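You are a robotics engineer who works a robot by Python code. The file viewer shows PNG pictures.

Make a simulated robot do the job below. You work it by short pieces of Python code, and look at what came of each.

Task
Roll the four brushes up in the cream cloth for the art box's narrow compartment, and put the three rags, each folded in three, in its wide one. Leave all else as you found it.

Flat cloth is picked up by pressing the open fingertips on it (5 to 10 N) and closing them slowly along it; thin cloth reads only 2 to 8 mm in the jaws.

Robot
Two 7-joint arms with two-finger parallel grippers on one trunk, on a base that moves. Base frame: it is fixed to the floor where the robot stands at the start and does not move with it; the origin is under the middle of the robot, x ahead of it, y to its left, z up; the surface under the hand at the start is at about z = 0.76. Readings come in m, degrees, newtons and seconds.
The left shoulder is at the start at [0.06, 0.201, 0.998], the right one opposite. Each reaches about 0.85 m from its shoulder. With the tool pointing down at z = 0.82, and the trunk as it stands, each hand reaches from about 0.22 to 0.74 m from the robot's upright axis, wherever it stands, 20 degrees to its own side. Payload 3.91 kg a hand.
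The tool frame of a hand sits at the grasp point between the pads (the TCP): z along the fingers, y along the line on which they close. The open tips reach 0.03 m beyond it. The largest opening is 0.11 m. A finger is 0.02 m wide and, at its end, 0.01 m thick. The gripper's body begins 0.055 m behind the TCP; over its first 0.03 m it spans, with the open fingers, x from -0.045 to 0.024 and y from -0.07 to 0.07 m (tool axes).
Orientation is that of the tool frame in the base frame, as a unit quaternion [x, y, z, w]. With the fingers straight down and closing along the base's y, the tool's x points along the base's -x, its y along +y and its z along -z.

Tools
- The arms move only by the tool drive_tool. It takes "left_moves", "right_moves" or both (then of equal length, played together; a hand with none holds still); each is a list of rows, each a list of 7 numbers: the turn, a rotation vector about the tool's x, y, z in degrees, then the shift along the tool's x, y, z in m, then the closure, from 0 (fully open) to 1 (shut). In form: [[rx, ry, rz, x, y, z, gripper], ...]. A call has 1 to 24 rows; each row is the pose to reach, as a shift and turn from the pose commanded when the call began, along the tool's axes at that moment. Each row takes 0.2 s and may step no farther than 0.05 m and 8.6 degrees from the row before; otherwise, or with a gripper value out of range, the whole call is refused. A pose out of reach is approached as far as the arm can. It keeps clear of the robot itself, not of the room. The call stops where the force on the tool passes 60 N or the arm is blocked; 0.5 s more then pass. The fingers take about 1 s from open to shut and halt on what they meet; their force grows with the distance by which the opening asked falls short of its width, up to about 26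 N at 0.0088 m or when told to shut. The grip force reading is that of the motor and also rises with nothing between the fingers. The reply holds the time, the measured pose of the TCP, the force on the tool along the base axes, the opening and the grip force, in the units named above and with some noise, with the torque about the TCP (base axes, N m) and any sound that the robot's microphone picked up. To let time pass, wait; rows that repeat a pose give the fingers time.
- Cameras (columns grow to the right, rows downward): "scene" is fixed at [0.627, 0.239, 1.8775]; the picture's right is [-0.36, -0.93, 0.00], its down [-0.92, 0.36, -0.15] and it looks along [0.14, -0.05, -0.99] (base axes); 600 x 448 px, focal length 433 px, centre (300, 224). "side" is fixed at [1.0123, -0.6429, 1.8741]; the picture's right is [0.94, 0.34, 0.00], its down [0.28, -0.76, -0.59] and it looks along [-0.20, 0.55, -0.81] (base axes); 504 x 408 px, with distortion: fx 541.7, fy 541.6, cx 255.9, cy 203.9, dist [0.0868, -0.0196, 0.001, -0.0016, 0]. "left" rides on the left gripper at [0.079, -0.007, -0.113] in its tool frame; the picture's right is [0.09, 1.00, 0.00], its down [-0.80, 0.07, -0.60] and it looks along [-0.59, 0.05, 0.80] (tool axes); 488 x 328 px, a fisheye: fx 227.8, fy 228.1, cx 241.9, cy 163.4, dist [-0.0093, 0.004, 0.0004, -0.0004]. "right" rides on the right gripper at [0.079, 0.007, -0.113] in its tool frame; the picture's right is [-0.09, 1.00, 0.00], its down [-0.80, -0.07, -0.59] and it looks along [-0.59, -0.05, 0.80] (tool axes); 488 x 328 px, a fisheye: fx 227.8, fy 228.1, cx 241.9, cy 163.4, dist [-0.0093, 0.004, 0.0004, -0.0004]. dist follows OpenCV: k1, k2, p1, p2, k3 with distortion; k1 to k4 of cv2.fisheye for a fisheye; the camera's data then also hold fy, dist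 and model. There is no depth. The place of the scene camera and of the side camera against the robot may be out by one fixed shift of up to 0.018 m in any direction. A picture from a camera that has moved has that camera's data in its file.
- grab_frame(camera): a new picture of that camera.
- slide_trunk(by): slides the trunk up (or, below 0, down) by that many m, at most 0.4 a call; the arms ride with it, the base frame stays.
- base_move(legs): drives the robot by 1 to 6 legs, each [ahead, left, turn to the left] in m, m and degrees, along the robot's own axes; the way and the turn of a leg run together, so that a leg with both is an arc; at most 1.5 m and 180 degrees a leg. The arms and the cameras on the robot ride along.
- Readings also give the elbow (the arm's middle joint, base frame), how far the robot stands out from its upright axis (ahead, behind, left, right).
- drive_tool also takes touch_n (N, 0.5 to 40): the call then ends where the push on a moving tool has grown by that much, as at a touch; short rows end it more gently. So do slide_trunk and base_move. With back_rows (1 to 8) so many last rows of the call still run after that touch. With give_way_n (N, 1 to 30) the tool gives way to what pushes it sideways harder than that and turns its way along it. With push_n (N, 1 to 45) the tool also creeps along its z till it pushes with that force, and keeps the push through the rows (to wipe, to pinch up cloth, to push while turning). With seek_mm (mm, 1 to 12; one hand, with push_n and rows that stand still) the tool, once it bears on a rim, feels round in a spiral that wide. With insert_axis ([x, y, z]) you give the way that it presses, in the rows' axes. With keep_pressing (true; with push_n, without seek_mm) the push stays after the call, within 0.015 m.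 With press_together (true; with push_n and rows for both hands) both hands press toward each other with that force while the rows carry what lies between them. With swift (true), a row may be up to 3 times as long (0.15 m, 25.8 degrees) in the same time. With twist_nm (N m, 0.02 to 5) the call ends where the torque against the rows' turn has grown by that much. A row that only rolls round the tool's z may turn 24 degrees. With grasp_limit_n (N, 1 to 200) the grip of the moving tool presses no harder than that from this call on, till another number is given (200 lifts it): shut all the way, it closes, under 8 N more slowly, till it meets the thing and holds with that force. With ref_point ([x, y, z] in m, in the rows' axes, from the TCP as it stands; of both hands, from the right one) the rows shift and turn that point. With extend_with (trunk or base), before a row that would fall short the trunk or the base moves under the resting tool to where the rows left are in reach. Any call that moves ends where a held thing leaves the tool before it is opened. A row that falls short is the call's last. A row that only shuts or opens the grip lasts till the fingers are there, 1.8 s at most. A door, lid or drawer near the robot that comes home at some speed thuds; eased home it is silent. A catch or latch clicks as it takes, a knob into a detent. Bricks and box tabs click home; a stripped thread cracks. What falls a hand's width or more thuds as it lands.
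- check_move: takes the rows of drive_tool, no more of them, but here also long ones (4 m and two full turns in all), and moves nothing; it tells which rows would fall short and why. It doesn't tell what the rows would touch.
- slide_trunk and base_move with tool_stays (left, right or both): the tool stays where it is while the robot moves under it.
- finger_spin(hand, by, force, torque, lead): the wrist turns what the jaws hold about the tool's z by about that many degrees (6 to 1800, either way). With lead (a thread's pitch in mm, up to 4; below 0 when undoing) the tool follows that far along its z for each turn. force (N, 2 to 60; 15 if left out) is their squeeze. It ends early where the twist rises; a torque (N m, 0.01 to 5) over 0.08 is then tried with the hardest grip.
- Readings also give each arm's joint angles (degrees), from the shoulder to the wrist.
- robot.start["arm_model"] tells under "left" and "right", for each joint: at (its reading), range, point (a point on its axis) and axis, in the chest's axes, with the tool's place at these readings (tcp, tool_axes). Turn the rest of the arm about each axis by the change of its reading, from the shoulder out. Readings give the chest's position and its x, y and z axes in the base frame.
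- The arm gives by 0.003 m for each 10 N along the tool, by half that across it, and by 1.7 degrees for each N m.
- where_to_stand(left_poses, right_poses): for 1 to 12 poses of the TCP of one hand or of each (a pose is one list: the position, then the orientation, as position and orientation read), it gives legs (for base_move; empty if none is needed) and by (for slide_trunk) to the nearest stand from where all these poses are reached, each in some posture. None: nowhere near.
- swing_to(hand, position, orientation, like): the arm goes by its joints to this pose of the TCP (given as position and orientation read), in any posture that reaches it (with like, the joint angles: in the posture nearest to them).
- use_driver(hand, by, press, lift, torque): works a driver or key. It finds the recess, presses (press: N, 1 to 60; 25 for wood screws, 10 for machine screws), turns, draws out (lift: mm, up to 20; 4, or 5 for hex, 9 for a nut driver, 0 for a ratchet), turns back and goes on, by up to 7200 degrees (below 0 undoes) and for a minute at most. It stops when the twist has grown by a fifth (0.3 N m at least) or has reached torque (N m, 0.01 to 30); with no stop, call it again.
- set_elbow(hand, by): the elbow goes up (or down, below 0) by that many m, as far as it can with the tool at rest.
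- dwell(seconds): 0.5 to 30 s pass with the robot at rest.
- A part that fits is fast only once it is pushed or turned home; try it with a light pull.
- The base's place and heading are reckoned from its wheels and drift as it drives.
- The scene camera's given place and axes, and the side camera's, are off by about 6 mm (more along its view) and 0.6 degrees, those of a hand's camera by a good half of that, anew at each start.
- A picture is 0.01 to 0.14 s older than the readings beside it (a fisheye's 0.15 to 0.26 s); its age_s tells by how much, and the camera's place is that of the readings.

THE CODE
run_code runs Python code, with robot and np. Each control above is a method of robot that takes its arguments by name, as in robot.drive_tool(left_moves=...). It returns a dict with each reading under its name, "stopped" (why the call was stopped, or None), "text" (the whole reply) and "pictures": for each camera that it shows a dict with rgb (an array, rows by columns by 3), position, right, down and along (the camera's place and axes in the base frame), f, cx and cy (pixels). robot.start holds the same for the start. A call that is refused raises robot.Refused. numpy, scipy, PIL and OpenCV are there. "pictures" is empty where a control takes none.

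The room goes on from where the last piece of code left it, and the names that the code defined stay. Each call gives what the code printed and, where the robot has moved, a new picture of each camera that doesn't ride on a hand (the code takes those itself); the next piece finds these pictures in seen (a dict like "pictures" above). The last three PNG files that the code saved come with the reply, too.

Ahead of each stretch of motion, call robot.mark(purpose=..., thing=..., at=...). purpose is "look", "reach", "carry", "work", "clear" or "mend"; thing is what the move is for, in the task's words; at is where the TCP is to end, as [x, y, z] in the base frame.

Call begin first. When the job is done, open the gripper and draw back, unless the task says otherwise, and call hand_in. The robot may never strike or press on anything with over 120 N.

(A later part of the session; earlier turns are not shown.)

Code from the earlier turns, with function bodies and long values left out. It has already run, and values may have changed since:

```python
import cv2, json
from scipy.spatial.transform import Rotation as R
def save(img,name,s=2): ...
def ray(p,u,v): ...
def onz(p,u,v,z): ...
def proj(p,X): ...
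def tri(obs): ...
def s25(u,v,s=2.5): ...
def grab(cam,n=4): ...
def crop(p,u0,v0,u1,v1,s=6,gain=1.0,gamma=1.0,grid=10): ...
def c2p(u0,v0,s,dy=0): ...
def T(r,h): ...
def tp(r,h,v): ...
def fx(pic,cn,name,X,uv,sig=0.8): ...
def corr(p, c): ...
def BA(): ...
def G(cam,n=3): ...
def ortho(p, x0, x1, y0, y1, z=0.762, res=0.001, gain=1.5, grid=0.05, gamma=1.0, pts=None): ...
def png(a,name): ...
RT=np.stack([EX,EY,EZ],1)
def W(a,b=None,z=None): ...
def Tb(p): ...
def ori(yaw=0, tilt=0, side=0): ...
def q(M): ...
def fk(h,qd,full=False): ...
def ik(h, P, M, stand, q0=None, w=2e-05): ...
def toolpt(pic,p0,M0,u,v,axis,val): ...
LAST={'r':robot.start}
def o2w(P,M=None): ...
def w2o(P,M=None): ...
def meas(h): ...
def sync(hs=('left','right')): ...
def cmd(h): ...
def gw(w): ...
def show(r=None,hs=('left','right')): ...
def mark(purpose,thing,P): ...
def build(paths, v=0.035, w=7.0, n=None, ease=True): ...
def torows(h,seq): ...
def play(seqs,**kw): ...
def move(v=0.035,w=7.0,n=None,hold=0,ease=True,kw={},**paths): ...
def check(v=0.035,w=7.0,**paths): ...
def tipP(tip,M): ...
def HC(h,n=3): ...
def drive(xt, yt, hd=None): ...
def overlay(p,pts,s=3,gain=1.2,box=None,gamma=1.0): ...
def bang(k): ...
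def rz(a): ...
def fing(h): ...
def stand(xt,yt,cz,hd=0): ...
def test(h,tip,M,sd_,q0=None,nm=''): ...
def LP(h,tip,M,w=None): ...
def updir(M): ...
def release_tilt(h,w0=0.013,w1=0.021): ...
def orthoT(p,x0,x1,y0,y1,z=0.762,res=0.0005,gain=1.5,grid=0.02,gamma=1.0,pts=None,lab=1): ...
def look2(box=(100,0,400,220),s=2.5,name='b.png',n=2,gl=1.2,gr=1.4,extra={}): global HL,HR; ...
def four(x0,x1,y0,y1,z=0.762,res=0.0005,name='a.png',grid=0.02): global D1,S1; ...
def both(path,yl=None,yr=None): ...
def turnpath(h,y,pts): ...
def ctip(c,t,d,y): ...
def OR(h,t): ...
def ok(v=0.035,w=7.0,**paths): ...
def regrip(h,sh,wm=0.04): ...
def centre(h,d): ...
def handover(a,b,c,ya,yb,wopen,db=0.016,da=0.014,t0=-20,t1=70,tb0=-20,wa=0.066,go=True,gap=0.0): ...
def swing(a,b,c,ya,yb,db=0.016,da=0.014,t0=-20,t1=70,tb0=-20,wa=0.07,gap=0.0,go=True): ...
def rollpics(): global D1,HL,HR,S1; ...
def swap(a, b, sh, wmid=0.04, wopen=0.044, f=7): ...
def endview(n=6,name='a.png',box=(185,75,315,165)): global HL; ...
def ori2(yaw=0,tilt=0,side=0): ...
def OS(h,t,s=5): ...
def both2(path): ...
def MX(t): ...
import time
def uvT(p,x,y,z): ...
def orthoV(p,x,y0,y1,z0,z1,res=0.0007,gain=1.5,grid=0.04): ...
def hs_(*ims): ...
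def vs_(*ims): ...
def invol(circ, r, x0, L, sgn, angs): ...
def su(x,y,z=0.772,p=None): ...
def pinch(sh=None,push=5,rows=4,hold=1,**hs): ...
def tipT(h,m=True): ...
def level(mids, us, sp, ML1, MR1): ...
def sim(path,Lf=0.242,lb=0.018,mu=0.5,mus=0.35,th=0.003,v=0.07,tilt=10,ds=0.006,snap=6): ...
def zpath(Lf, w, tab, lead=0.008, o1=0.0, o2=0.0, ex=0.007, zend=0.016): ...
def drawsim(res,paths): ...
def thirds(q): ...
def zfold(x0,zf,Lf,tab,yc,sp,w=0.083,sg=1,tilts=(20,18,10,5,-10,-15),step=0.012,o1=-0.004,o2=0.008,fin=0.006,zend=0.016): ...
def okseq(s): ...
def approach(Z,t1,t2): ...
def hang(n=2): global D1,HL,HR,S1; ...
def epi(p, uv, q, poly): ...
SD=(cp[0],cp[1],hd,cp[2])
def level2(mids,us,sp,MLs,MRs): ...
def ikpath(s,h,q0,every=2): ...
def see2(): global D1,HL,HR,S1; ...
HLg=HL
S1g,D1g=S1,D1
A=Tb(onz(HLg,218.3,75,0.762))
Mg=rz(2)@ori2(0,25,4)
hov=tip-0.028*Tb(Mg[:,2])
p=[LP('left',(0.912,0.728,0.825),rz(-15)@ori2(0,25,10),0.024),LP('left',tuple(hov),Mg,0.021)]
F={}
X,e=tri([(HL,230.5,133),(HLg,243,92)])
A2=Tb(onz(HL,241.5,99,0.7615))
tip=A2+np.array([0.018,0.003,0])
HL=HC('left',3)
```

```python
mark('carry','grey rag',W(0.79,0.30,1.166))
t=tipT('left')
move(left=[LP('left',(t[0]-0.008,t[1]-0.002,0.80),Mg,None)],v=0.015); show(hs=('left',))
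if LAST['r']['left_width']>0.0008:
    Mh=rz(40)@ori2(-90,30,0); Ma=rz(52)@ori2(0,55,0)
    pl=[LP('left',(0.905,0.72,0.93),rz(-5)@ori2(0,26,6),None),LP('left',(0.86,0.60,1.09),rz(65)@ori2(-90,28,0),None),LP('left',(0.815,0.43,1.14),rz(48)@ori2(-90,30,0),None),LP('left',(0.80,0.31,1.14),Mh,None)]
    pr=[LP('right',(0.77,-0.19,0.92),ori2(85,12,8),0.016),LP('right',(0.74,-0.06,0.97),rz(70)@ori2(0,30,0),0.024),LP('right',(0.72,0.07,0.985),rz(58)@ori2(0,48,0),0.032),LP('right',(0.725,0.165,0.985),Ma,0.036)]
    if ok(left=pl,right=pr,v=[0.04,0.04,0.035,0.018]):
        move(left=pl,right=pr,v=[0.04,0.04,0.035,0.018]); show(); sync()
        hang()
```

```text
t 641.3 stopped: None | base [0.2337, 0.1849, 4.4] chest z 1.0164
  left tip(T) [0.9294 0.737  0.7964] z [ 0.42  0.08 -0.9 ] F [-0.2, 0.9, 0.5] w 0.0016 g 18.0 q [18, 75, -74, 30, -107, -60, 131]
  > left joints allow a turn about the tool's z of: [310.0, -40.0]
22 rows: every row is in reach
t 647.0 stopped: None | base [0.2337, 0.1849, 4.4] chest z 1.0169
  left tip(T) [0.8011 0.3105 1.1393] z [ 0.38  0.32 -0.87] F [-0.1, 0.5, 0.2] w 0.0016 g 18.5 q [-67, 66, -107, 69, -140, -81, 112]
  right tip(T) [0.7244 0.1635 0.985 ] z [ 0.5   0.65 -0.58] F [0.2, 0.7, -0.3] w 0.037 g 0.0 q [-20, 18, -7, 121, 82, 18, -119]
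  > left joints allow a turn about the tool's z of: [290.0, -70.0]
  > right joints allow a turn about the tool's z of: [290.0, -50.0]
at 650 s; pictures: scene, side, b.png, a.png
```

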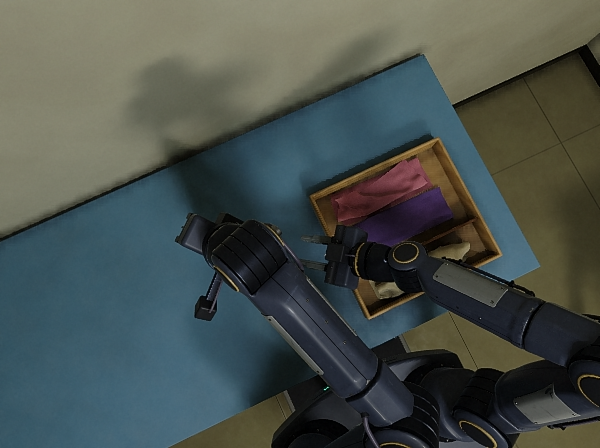

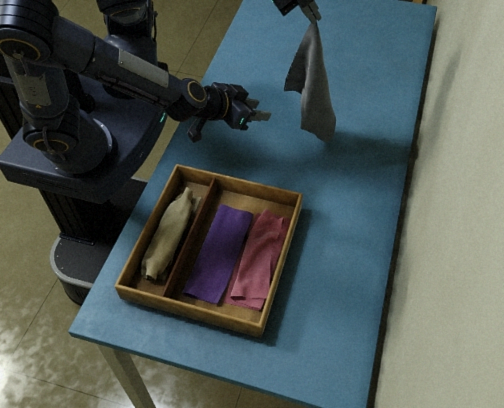

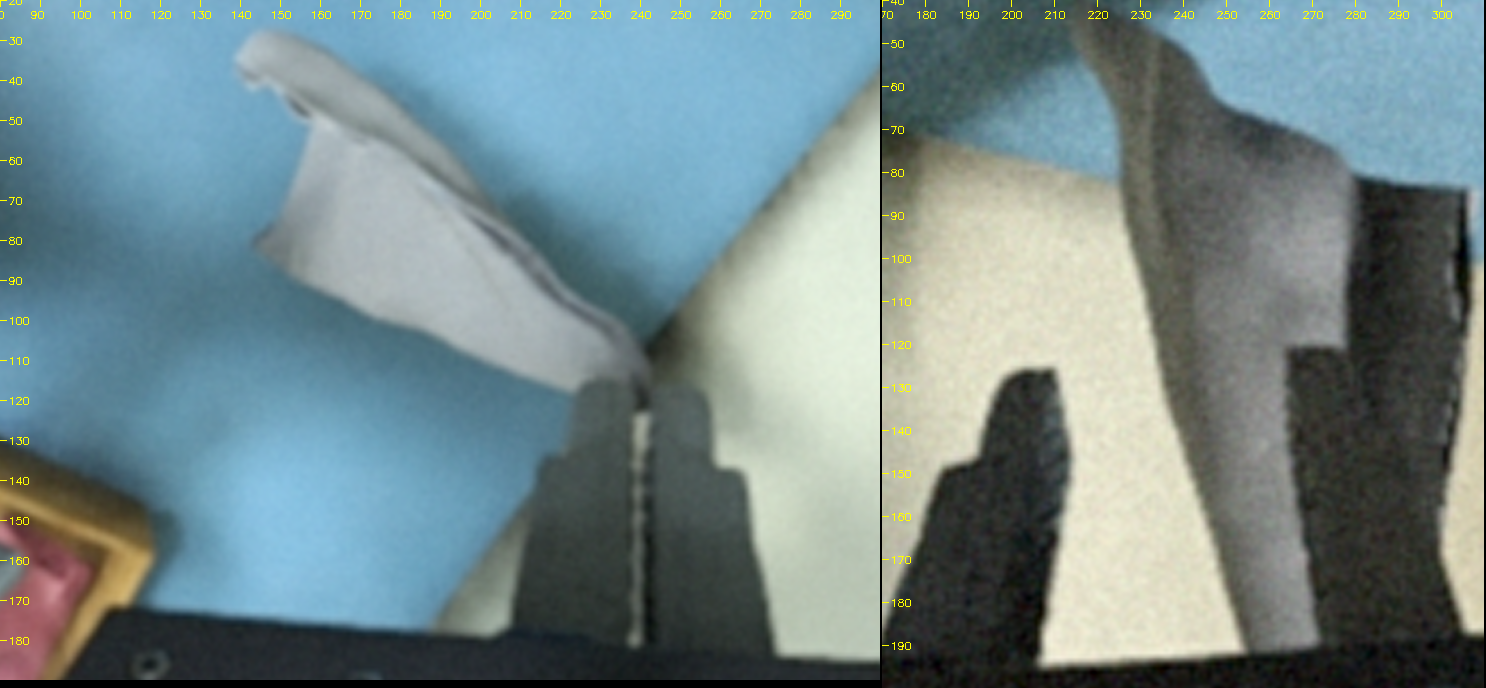

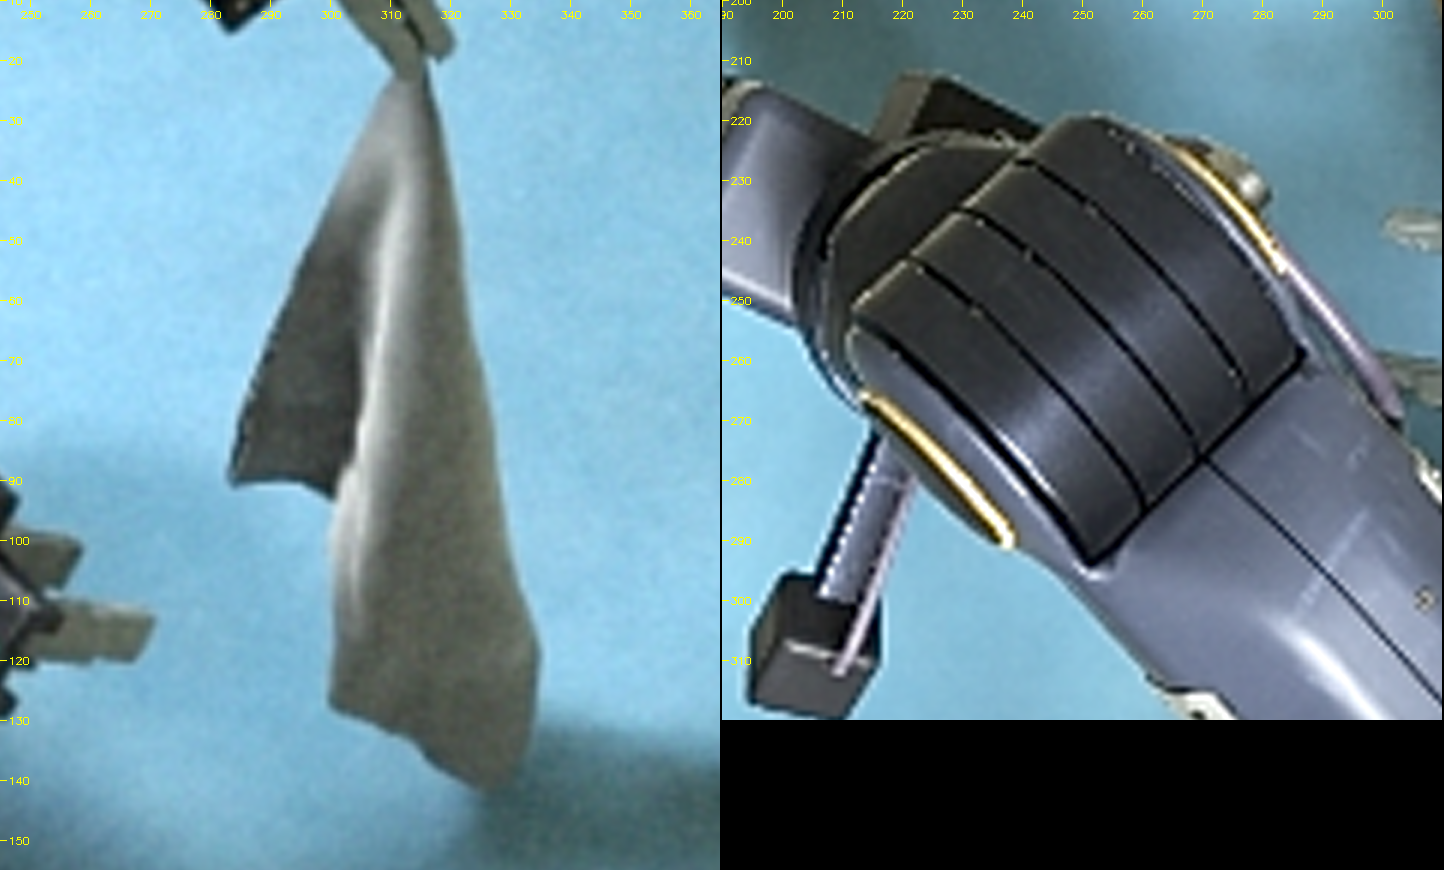

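```python
HL,HR=HC('left',4),HC('right',4); D1=G('side',6)
png(hs_(crop(HL,120,15,260,135,s=6,gain=1.2,gamma=1.1,grid=10),crop(HR,195,0,325,200,s=4.4,gain=2.0,gamma=.8,grid=10)),'b.png')
for nm,ob in (('a',[(HL,143,80),(D1,283,91)]),('b',[(HL,139,37),(D1,283,91)]),('c',[(HR,307,84),(D1,283,91)]),('d',[(HL,139,37),(HR,307,84)]),('e',[(HL,143,80),(D1,326,143)]),('f',[(HL,143,80),(D1,300,128)]),('g',[(HL,143,80),(D1,335,119)])):
    X,e=tri(ob); print(nm,Tb(X).round(4),e,np.linalg.norm(Tb(X)-tipT('left')).round(3))
png(crop(D1,265,10,350,150,s=7,gain=1.9,gamma=.9,grid=10),'a.png')
```

```text
a [0.7563 0.273  0.9538] [0.0147, 0.0147] 0.194
b [0.7337 0.3219 0.9017] [0.0031, 0.0031] 0.247
c [0.7307 0.3167 0.9076] [0.0021, 0.0021] 0.242
d [0.7341 0.3236 0.907 ] [0.0021, 0.0021] 0.242
e [0.839  0.2647 0.7907] [0.0286, 0.0286] 0.354
f [0.7961 0.263  0.8431] [0.0019, 0.0019] 0.3
g [0.836  0.2774 0.8639] [0.0437, 0.0437] 0.28
at 652 s; pictures: b.png, a.png
```

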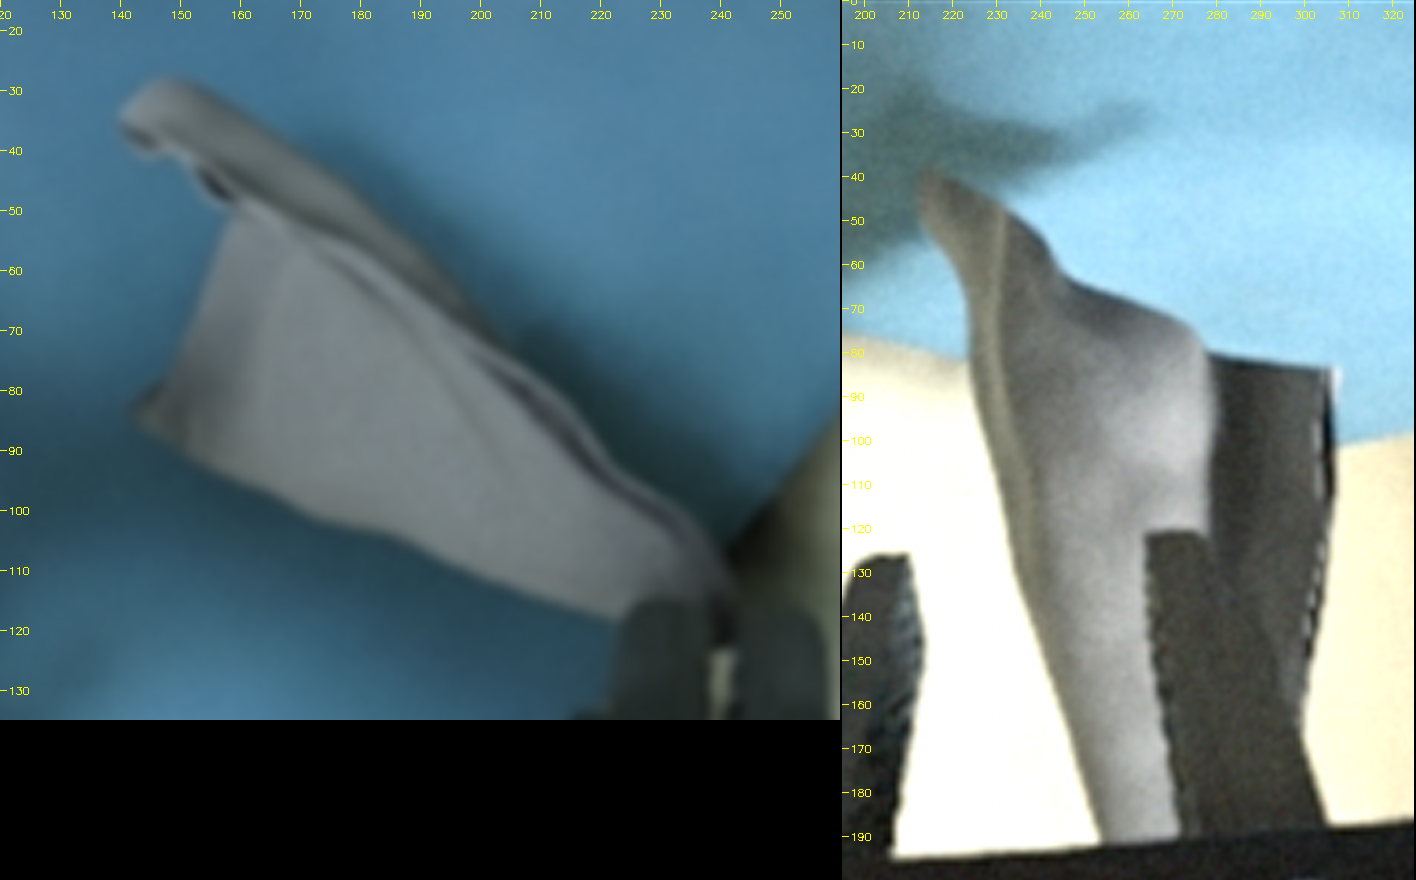

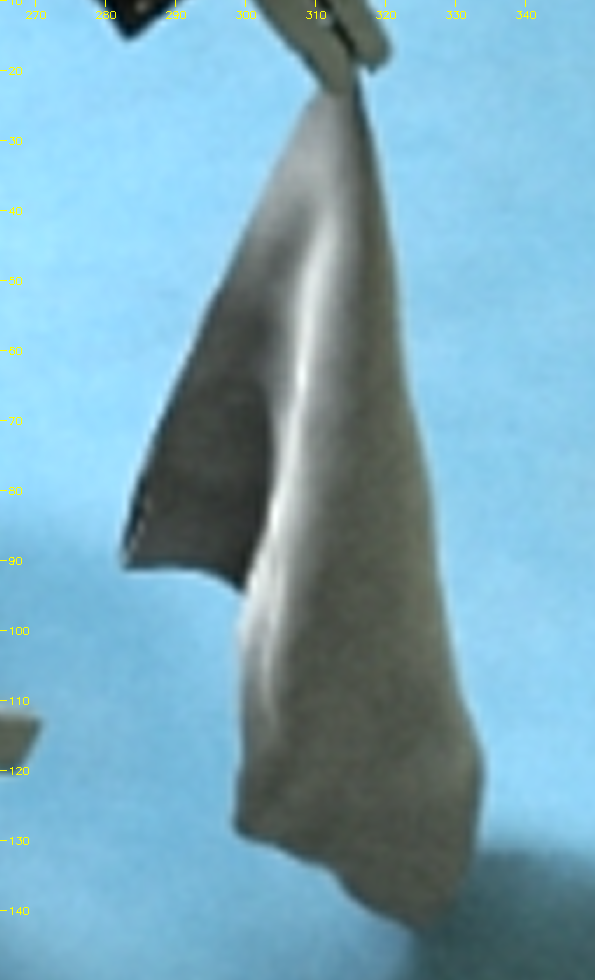

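```python
HL,HR=HC('left',16),HC('right',24); D1=G('side',16)
png(hs_(crop(HL,132,20,202,90,s=12,gain=1.6,gamma=1.3,grid=10),crop(HR,270,70,325,190,s=8,gain=2.6,gamma=.9,grid=10)),'b.png')
png(hs_(crop(D1,275,45,315,105,s=14,gain=2.3,gamma=.9,grid=10),crop(HL,185,60,255,130,s=12,gain=1.6,gamma=1.3,grid=10)),'a.png')
png(np.hstack([cv2.resize(np.clip(np.asarray(p['rgb'])*1.3,0,255).astype(np.uint8),None,fx=1.6,fy=1.6) for p in(HL,HR)]),'c.png')
```

```text
at 652 s; pictures: b.png, a.png, c.png
```

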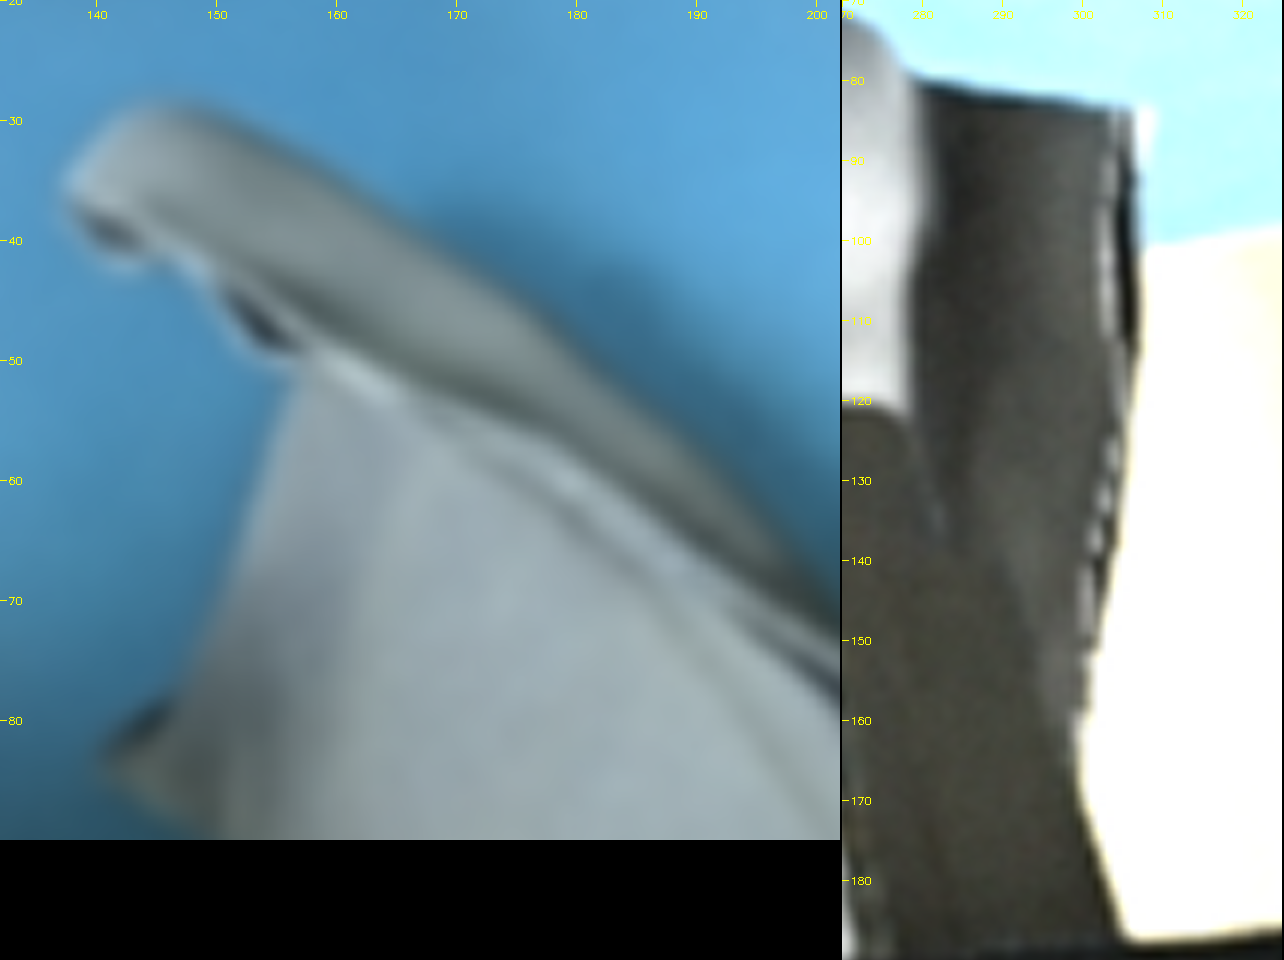

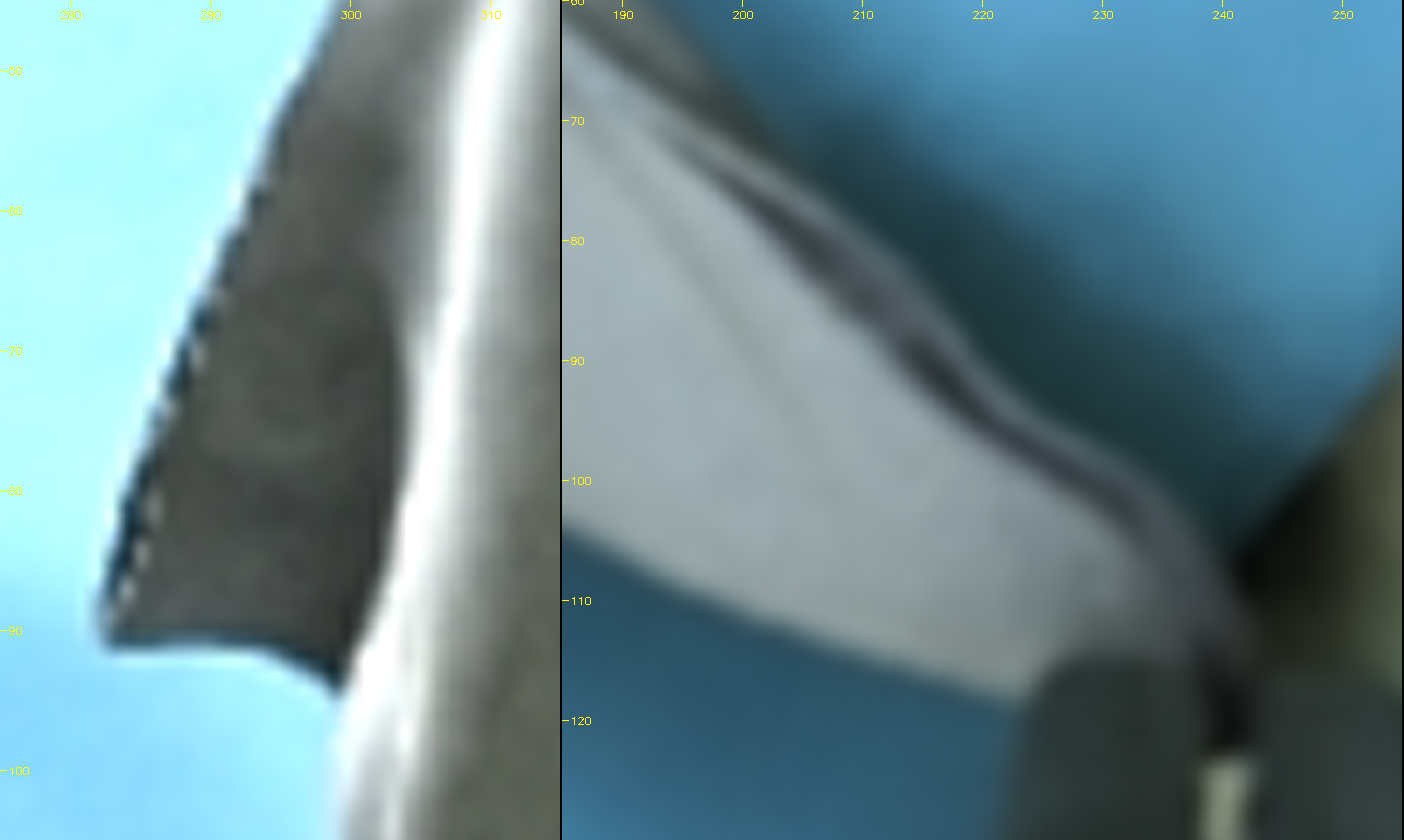

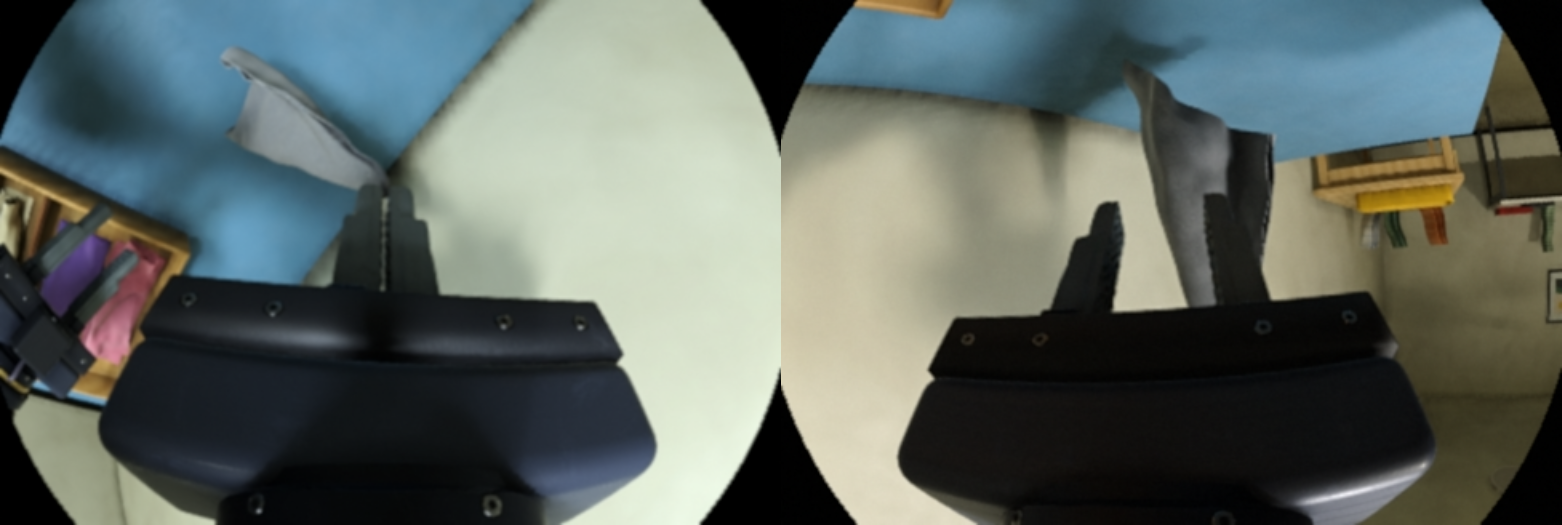

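```python
def T3(nm,ob):
    X,e=tri(ob); print(nm,Tb(X).round(4),e,round(float(np.linalg.norm(Tb(X)-tipT('left'))),3)); return X
T3('outer',[(HL,137.5,35.5),(HR,308.5,83)]); T3('inner',[(HL,141,41),(HR,304,83.5)])
T3('outer d',[(HR,308.5,83),(D1,282,89)]); T3('inner d',[(HR,304,83.5),(D1,283.3,91)])
print('outer bottom edge',[Tb(onz(HL,u,v,z)).round(4).tolist() for u,v,z in((137.5,35.5,.907),(141,31,.904),(147,28,.90),(147,28,.91))])
print('inner bottom edge',[epi(HR,uv,D1,[(283,91),(294,91.3),(299.5,94.5)]) for uv in((298,82.5),(290,81.3),(280,79.3))])
print('front bottom edge',[epi(HR,uv,D1,[(299,128),(307,131),(313,134),(319,140),(326,143),(331,137),(335,119)]) for uv in((276,75),(260,68),(246,62),(240,52),(232,47),(222,41),(213,38),(212,48),(221,63))])
T3('C',[(HR,213,38),(D1,326,143)])
png(hs_(crop(HR,195,20,300,130,s=7,gain=2.0,gamma=.9,grid=10),crop(D1,290,90,345,150,s=13,gain=2.2,gamma=.9,grid=10)),'a.png')
```

```text
outer [0.7313 0.324  0.9059] [0.0016, 0.0016] 0.244
inner [0.739  0.3209 0.9062] [0.0037, 0.0037] 0.241
outer d [0.728  0.3208 0.9072] [0.0003, 0.0003] 0.244
inner d [0.7328 0.3146 0.9079] [0.0005, 0.0005] 0.241
outer bottom edge [[0.7327, 0.3234, 0.907], [0.7331, 0.3318, 0.904], [0.7383, 0.3407, 0.9], [0.737, 0.3401, 0.91]]
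inner bottom edge [(array([0.7456, 0.3245, 0.9013]), np.float64(0.0)), (array([0.7629, 0.3342, 0.8929]), np.float64(0.0)), (array([0.7757, 0.3274, 0.8881]), np.float64(2.3))]
front bottom edge [(array([0.7607, 0.2911, 0.8948]), np.float64(26.1)), (array([0.8522, 0.3908, 0.8275]), np.float64(16.1)), (array([0.8658, 0.3655, 0.8171]), np.float64(5.6)), (array([0.8709, 0.3563, 0.7958]), np.float64(0.0)), (array([0.802 , 0.2543, 0.8486]), np.float64(0.0)), (array([0.8344, 0.2694, 0.8185]), np.float64(0.1)), (array([0.8549, 0.2703, 0.8026]), np.float64(0.0)), (array([0.8747, 0.2859, 0.8083]), np.float64(0.0)), (array([0.8746, 0.3057, 0.8328]), np.float64(0.1))]
C [0.865  0.2785 0.7932] [0.0018, 0.0018] 0.353
at 652 s; pictures: a.png
```

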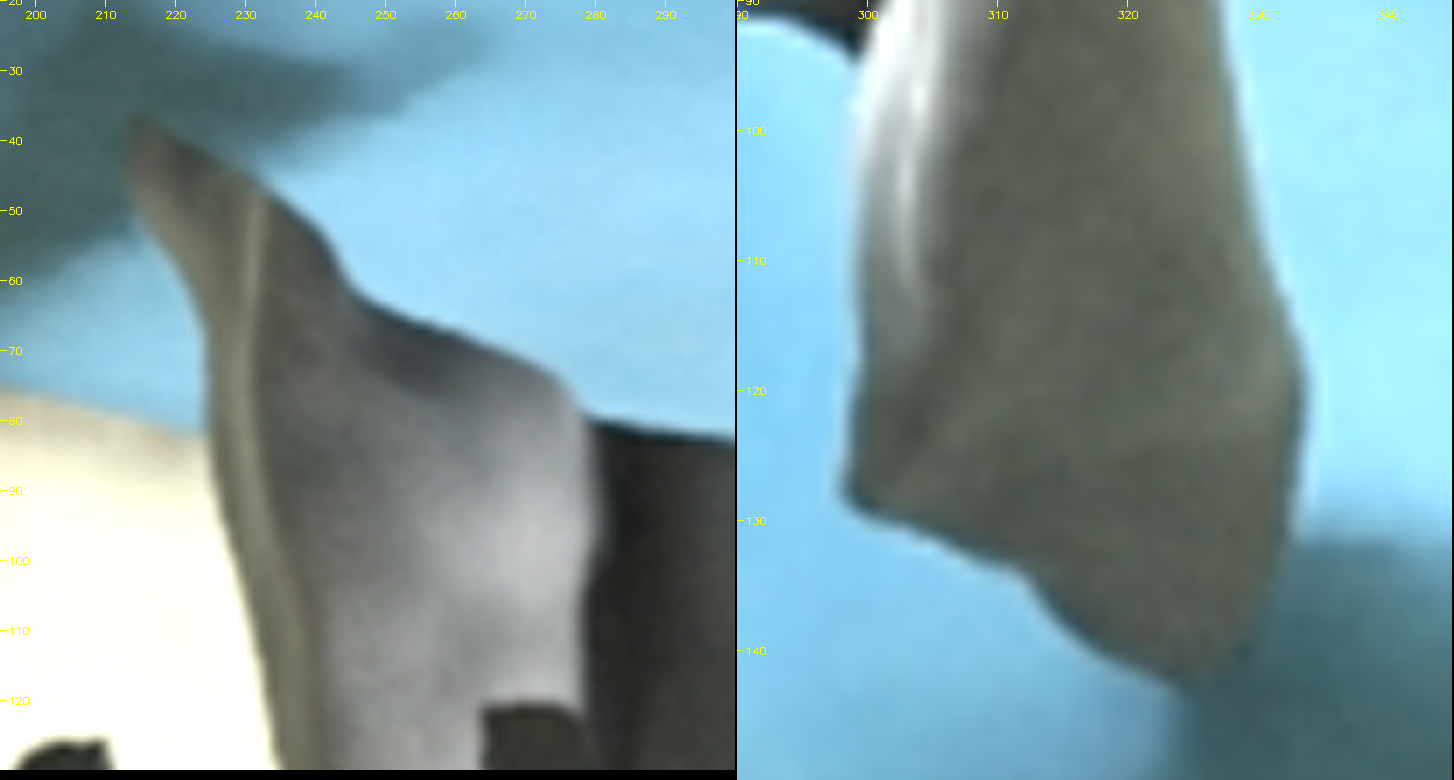

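```python
mid=np.array([0.7325,0.320,0.9065])
def wedge(az,tilt,depth,ztop,side=0.0,w=0.034):
    # pose whose left finger's upper tip edge is 'depth' past the corners at height ztop
    M=rz(az)@ori2(0,tilt,0); Mt=RT.T@M; a=np.array([np.cos(np.radians(az)),np.sin(np.radians(az)),0])
    p=mid+depth*a+side*Mt[:,1]; p[2]=ztop
    return LP('right',tuple(p+0.01*Mt[:,0]-(w/2+0.005)*Mt[:,1]),M,w)
for az,tl in((48,68),(48,74),(52,74),(48,80)):
    p=[wedge(az,tl,-0.05,0.915),wedge(az,tl,-0.015,0.897),wedge(az,tl,0.028,0.891),wedge(az,tl,0.028,0.912),wedge(az,tl,0.017,0.917,0.012)]
    print(az,tl); ok(right=p,v=0.02)
    s=build(dict(right=p),0.02); ikpath(s,'right',LAST['r']['right_joint angles'],every=5)
```

```text
48 68
14 rows: right hand would fall short: row 7, 8, 9, 10, 11, 12, 13, 14 (row 7: the arm would meet the other arm; short by 0.006 m and 1.0 degrees; another posture of the arm reaches the last pose; with extend_with the robot looks for a place from which the rows are in reach)
right 0 [-21, 20, -6, 123, 95, 18, -132] 0.0 [ 0.42 -0.1   1.33]
right 5 [-45, 43, -26, 127, 149, 46, -169] 0.0 [0.47 0.04 1.31]
right 10 [-48, 59, -25, 111, 158, 47, -166] 0.0 [0.5  0.11 1.26]
right 13 [-51, 55, -25, 114, 159, 44, -166] 0.0 [0.48 0.1  1.28]
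48 74
14 rows: right hand would fall short: row 7, 8, 9, 10, 11, 12, 13, 14 (row 7: the arm would meet the other arm; short by 0.012 m and 2.0 degrees; another posture of the arm reaches the last pose; with extend_with the robot looks for a place from which the rows are in reach)
right 0 [-21, 20, -7, 123, 97, 18, -133] 0.0 [ 0.42 -0.1   1.33]
right 5 [-46, 47, -29, 128, 150, 56, -169] 0.0 [0.48 0.05 1.3 ]
right 10 [-49, 63, -27, 112, 160, 58, -167] 0.0 [0.51 0.13 1.24]
right 13 [-55, 60, -31, 115, 161, 56, -163] 0.0 [0.48 0.13 1.26]
52 74
14 rows: right hand would fall short: row 8, 9, 10, 11, 12, 13, 14 (row 8: the arm would meet the other arm; short by 0.007 m and 0.0 degrees; another posture of the arm reaches the last pose; with extend_with the robot looks for a place from which the rows are in reach)
right 0 [-20, 21, -7, 122, 96, 19, -133] 0.0 [ 0.42 -0.1   1.33]
right 5 [-41, 46, -26, 127, 144, 55, -169] 0.0 [0.49 0.04 1.29]
right 10 [-45, 62, -25, 111, 153, 57, -166] 0.0 [0.52 0.11 1.24]
right 13 [-48, 58, -25, 114, 154, 55, -166] 0.0 [0.5  0.1  1.26]
48 80
14 rows: right hand would fall short: row 7, 8, 9, 10, 11, 12, 13, 14 (row 7: the arm would meet the other arm; short by 0.021 m and 4.0 degrees; another posture of the arm reaches the last pose; with extend_with the robot looks for a place from which the rows are in reach)
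right 0 [-21, 21, -8, 123, 99, 19, -135] 0.0 [ 0.42 -0.1   1.33]
right 5 [-46, 51, -31, 129, 152, 66, -169] 0.0 [0.49 0.07 1.28]
right 10 [-45, 66, -25, 112, 161, 67, -169] 0.0032 [0.52 0.13 1.22]
right 13 [-48, 62, -25, 115, 161, 64, -169] 0.005 [0.51 0.12 1.25]
at 652 s; pictures: scene, side
```

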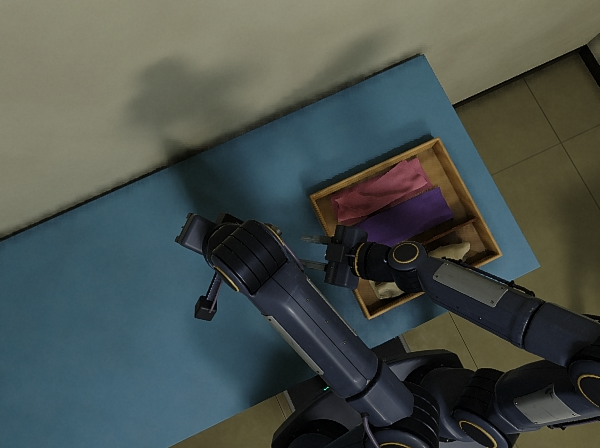

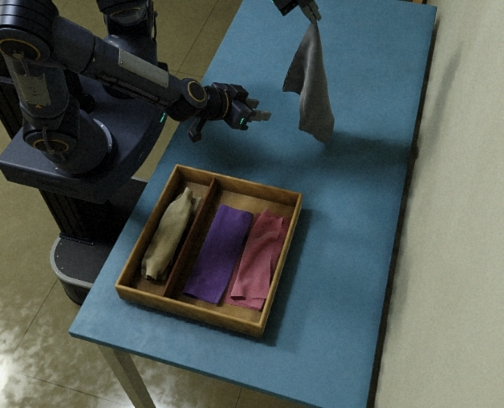

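```python
tl0=tipT('left'); mid0=mid.copy()
def combo(tipL,daz,tiltL,tl,verbose=False):
    global mid
    Rz=R.from_euler('z',daz,degrees=True); mid=np.array(tipL)+Rz.apply(mid0-tl0); z=mid[2]; az=48+daz
    Mh_=rz(40+daz)@ori2(-90,tiltL,0); L=LP('left',tuple(tipL),Mh_,None)
    p=[wedge(az,tl,-0.07,z+0.02),wedge(az,tl,-0.015,z-0.0095),wedge(az,tl,0.028,z-0.0155),wedge(az,tl,0.028,z+0.0055),wedge(az,tl,0.017,z+0.0105,0.012)]
    print(tipL,daz,tiltL,tl,end=' '); o=ok(left=[L]*5,right=p,v=0.02)
    s=build(dict(right=p),0.02); q=np.array(LAST['r']['right_joint angles'],float)
    for P,M,g in s['right']: q,e,el=ik('right',P,M,SD,q)
    print('   ',q.round(0),Tb(el).round(2)); mid=mid0.copy(); return o
for c in (((0.84,0.27,1.19),0,30,70),((0.84,0.27,1.19),12,30,70),((0.84,0.30,1.19),20,30,72),((0.86,0.30,1.17),12,30,70),((0.83,0.25,1.20),0,30,72),((0.85,0.27,1.16),15,30,72)):
    combo(*c)
```

```text
(0.84, 0.27, 1.19) 0 30 70 12 rows: every row is in reach
    [ -38.   44.  -17.  111.  147.   37. -167.] [0.49 0.02 1.3 ]
(0.84, 0.27, 1.19) 12 30 70 13 rows: every row is in reach
    [ -19.   43.   -3.  107.  117.   34. -157.] [ 0.52 -0.05  1.28]
(0.84, 0.3, 1.19) 20 30 72 12 rows: every row is in reach
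    [ -16.   46.    1.  101.  103.   37. -149.] [ 0.54 -0.05  1.26]
(0.86, 0.3, 1.17) 12 30 70 13 rows: every row is in reach
    [ -21.   49.   -3.  101.  120.   33. -158.] [ 0.54 -0.02  1.26]
(0.83, 0.25, 1.2) 0 30 72 13 rows: every row is in reach
    [ -37.   41.  -19.  115.  145.   41. -167.] [0.48 0.01 1.3 ]
(0.85, 0.27, 1.16) 15 30 72 12 rows: every row is in reach
    [ -14.   49.   -2.  104.  113.   39. -158.] [ 0.55 -0.05  1.25]
at 652 s; pictures: scene, side
```

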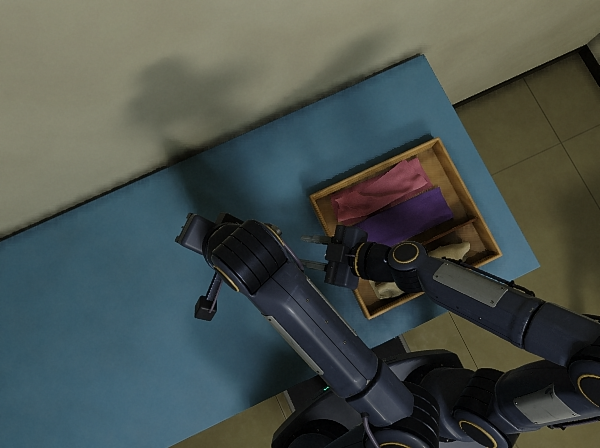

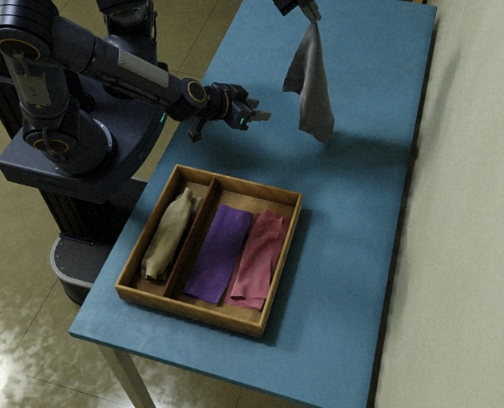

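```python
tipL=(0.835,0.29,1.19); daz=15
mid=np.array(tipL)+R.from_euler('z',daz,degrees=True).apply(mid0-tl0); print(mid)
Mh=rz(40+daz)@ori2(-90,30,0)
p=[wedge(63,72,-0.055,mid[2]+0.002)]
mark('reach','grey rag',wedge(63,72,0.017,mid[2]+0.01,0.012)[0])
if ok(left=[LP('left',tipL,Mh,None)],right=p,v=0.012):
    move(left=[LP('left',tipL,Mh,None)],right=p,n=12); show(); sync()
time.sleep(2.3)
HL,HR=HC('left',8),HC('right',12); D1=G('side',8)
png(hs_(crop(HL,120,15,260,135,s=6,gain=1.4,gamma=1.2,grid=10),crop(HR,210,50,320,195,s=6,gain=2.2,gamma=.85,grid=10)),'b.png')
png(crop(D1,265,0,365,150,s=6,gain=1.9,gamma=.9,grid=10),'a.png')
```

```text
[0.76622901 0.28143728 0.95723144]
8 rows: every row is in reach
t 655.1 stopped: None | base [0.2337, 0.1849, 4.4] chest z 1.0169
  left tip(T) [0.8354 0.291  1.19  ] z [ 0.29  0.41 -0.87] F [0.1, 0.7, 0.4] w 0.0016 g 18.3 q [-51, 65, -107, 35, -139, -102, 135]
  right tip(T) [0.7598 0.2207 0.9497] z [ 0.44  0.85 -0.31] F [-0.3, 0.6, -0.1] w 0.034 g 0.0 q [-12, 38, -4, 114, 110, 43, -158]
  > left joints allow a turn about the tool's z of: [310.0, -40.0]
  > right joints allow a turn about the tool's z of: [360.0, -20.0]
at 657 s; pictures: scene, side, b.png, a.png
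```

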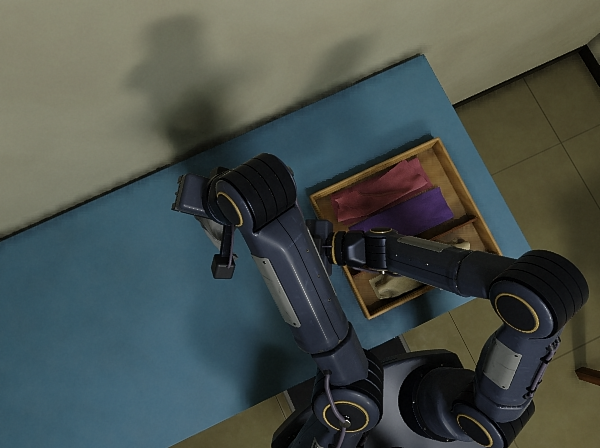

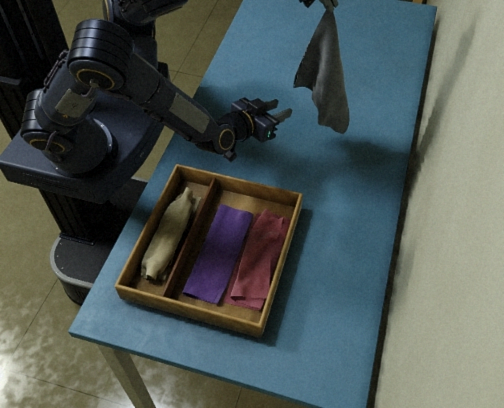

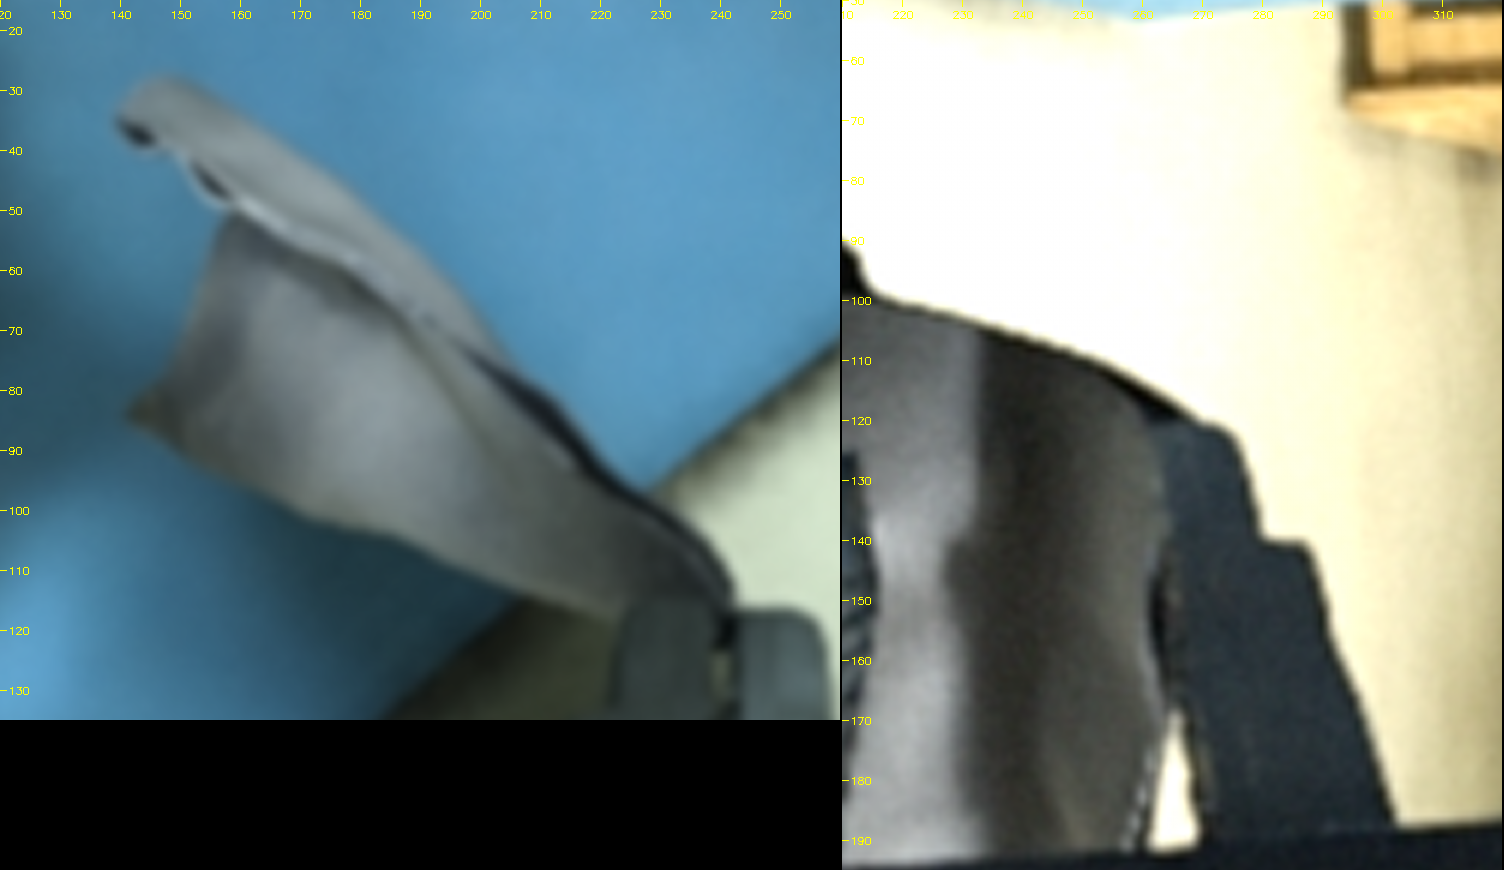

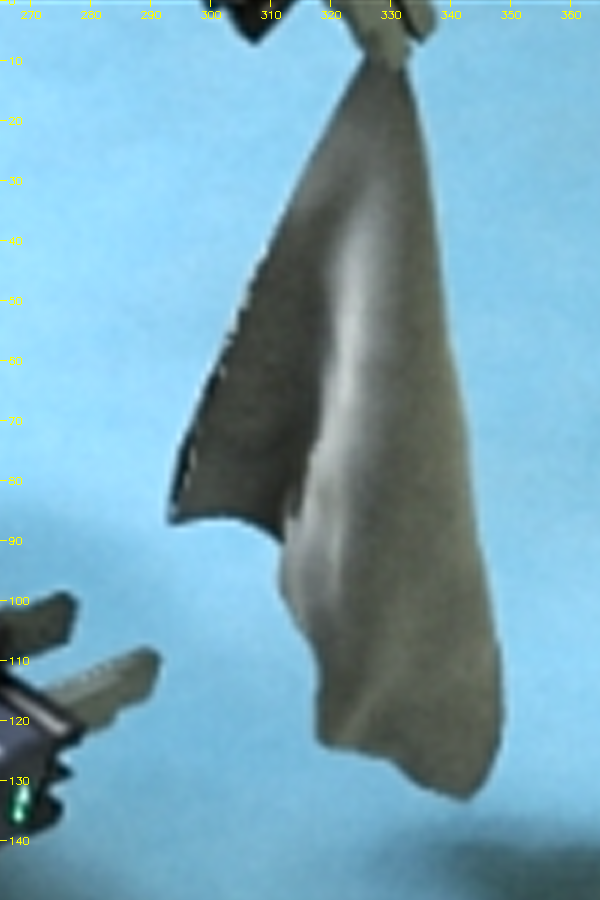

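```python
Rz=R.from_euler('z',15,degrees=True); tl1=tipT('left')
pred={k:tl1+Rz.apply(np.array(v)-tl0) for k,v in dict(o=(0.730,0.323,0.906),i=(0.735,0.317,0.907),ob=(0.738,0.341,0.90),ib=(0.763,0.334,0.893)).items()}
print({k:v.round(4).tolist() for k,v in pred.items()})
T3('outer',[(HL,138.5,35),(D1,293,85)]); T3('inner',[(HL,142,39.5),(D1,294,87)])
T3('slit mid',[(HL,154,46),(HR,263,153)]); T3('slit top',[(HL,160,50),(HR,263.5,168)]); T3('slit low',[(HL,148,40),(HR,264.5,137)])
png(hs_(overlay(HR,{k:W(*v) for k,v in pred.items()},box=(225,90,300,190),s=9,gain=2.8,gamma=.9),overlay(HL,{k:W(*v) for k,v in pred.items()},box=(130,20,200,80),s=12,gain=1.4),overlay(D1,{k:W(*v) for k,v in pred.items()},box=(285,65,315,100),s=12,gain=2)),'a.png')
```

```text
{'o': [0.7634, 0.2847, 0.9568], 'i': [0.7698, 0.2802, 0.9578], 'ob': [0.7665, 0.3042, 0.9508], 'ib': [0.7924, 0.3039, 0.9438]}
outer [0.7646 0.2876 0.9589] [0.0021, 0.0021] 0.242
inner [0.771  0.2864 0.9558] [0.0053, 0.0053] 0.243
slit mid [0.7838 0.2967 0.989 ] [0.0073, 0.0073] 0.208
slit top [0.7878 0.2992 1.0087] [0.0095, 0.0095] 0.188
slit low [0.7769 0.2953 0.9696] [0.0043, 0.0043] 0.228
at 657 s; pictures: a.png
```

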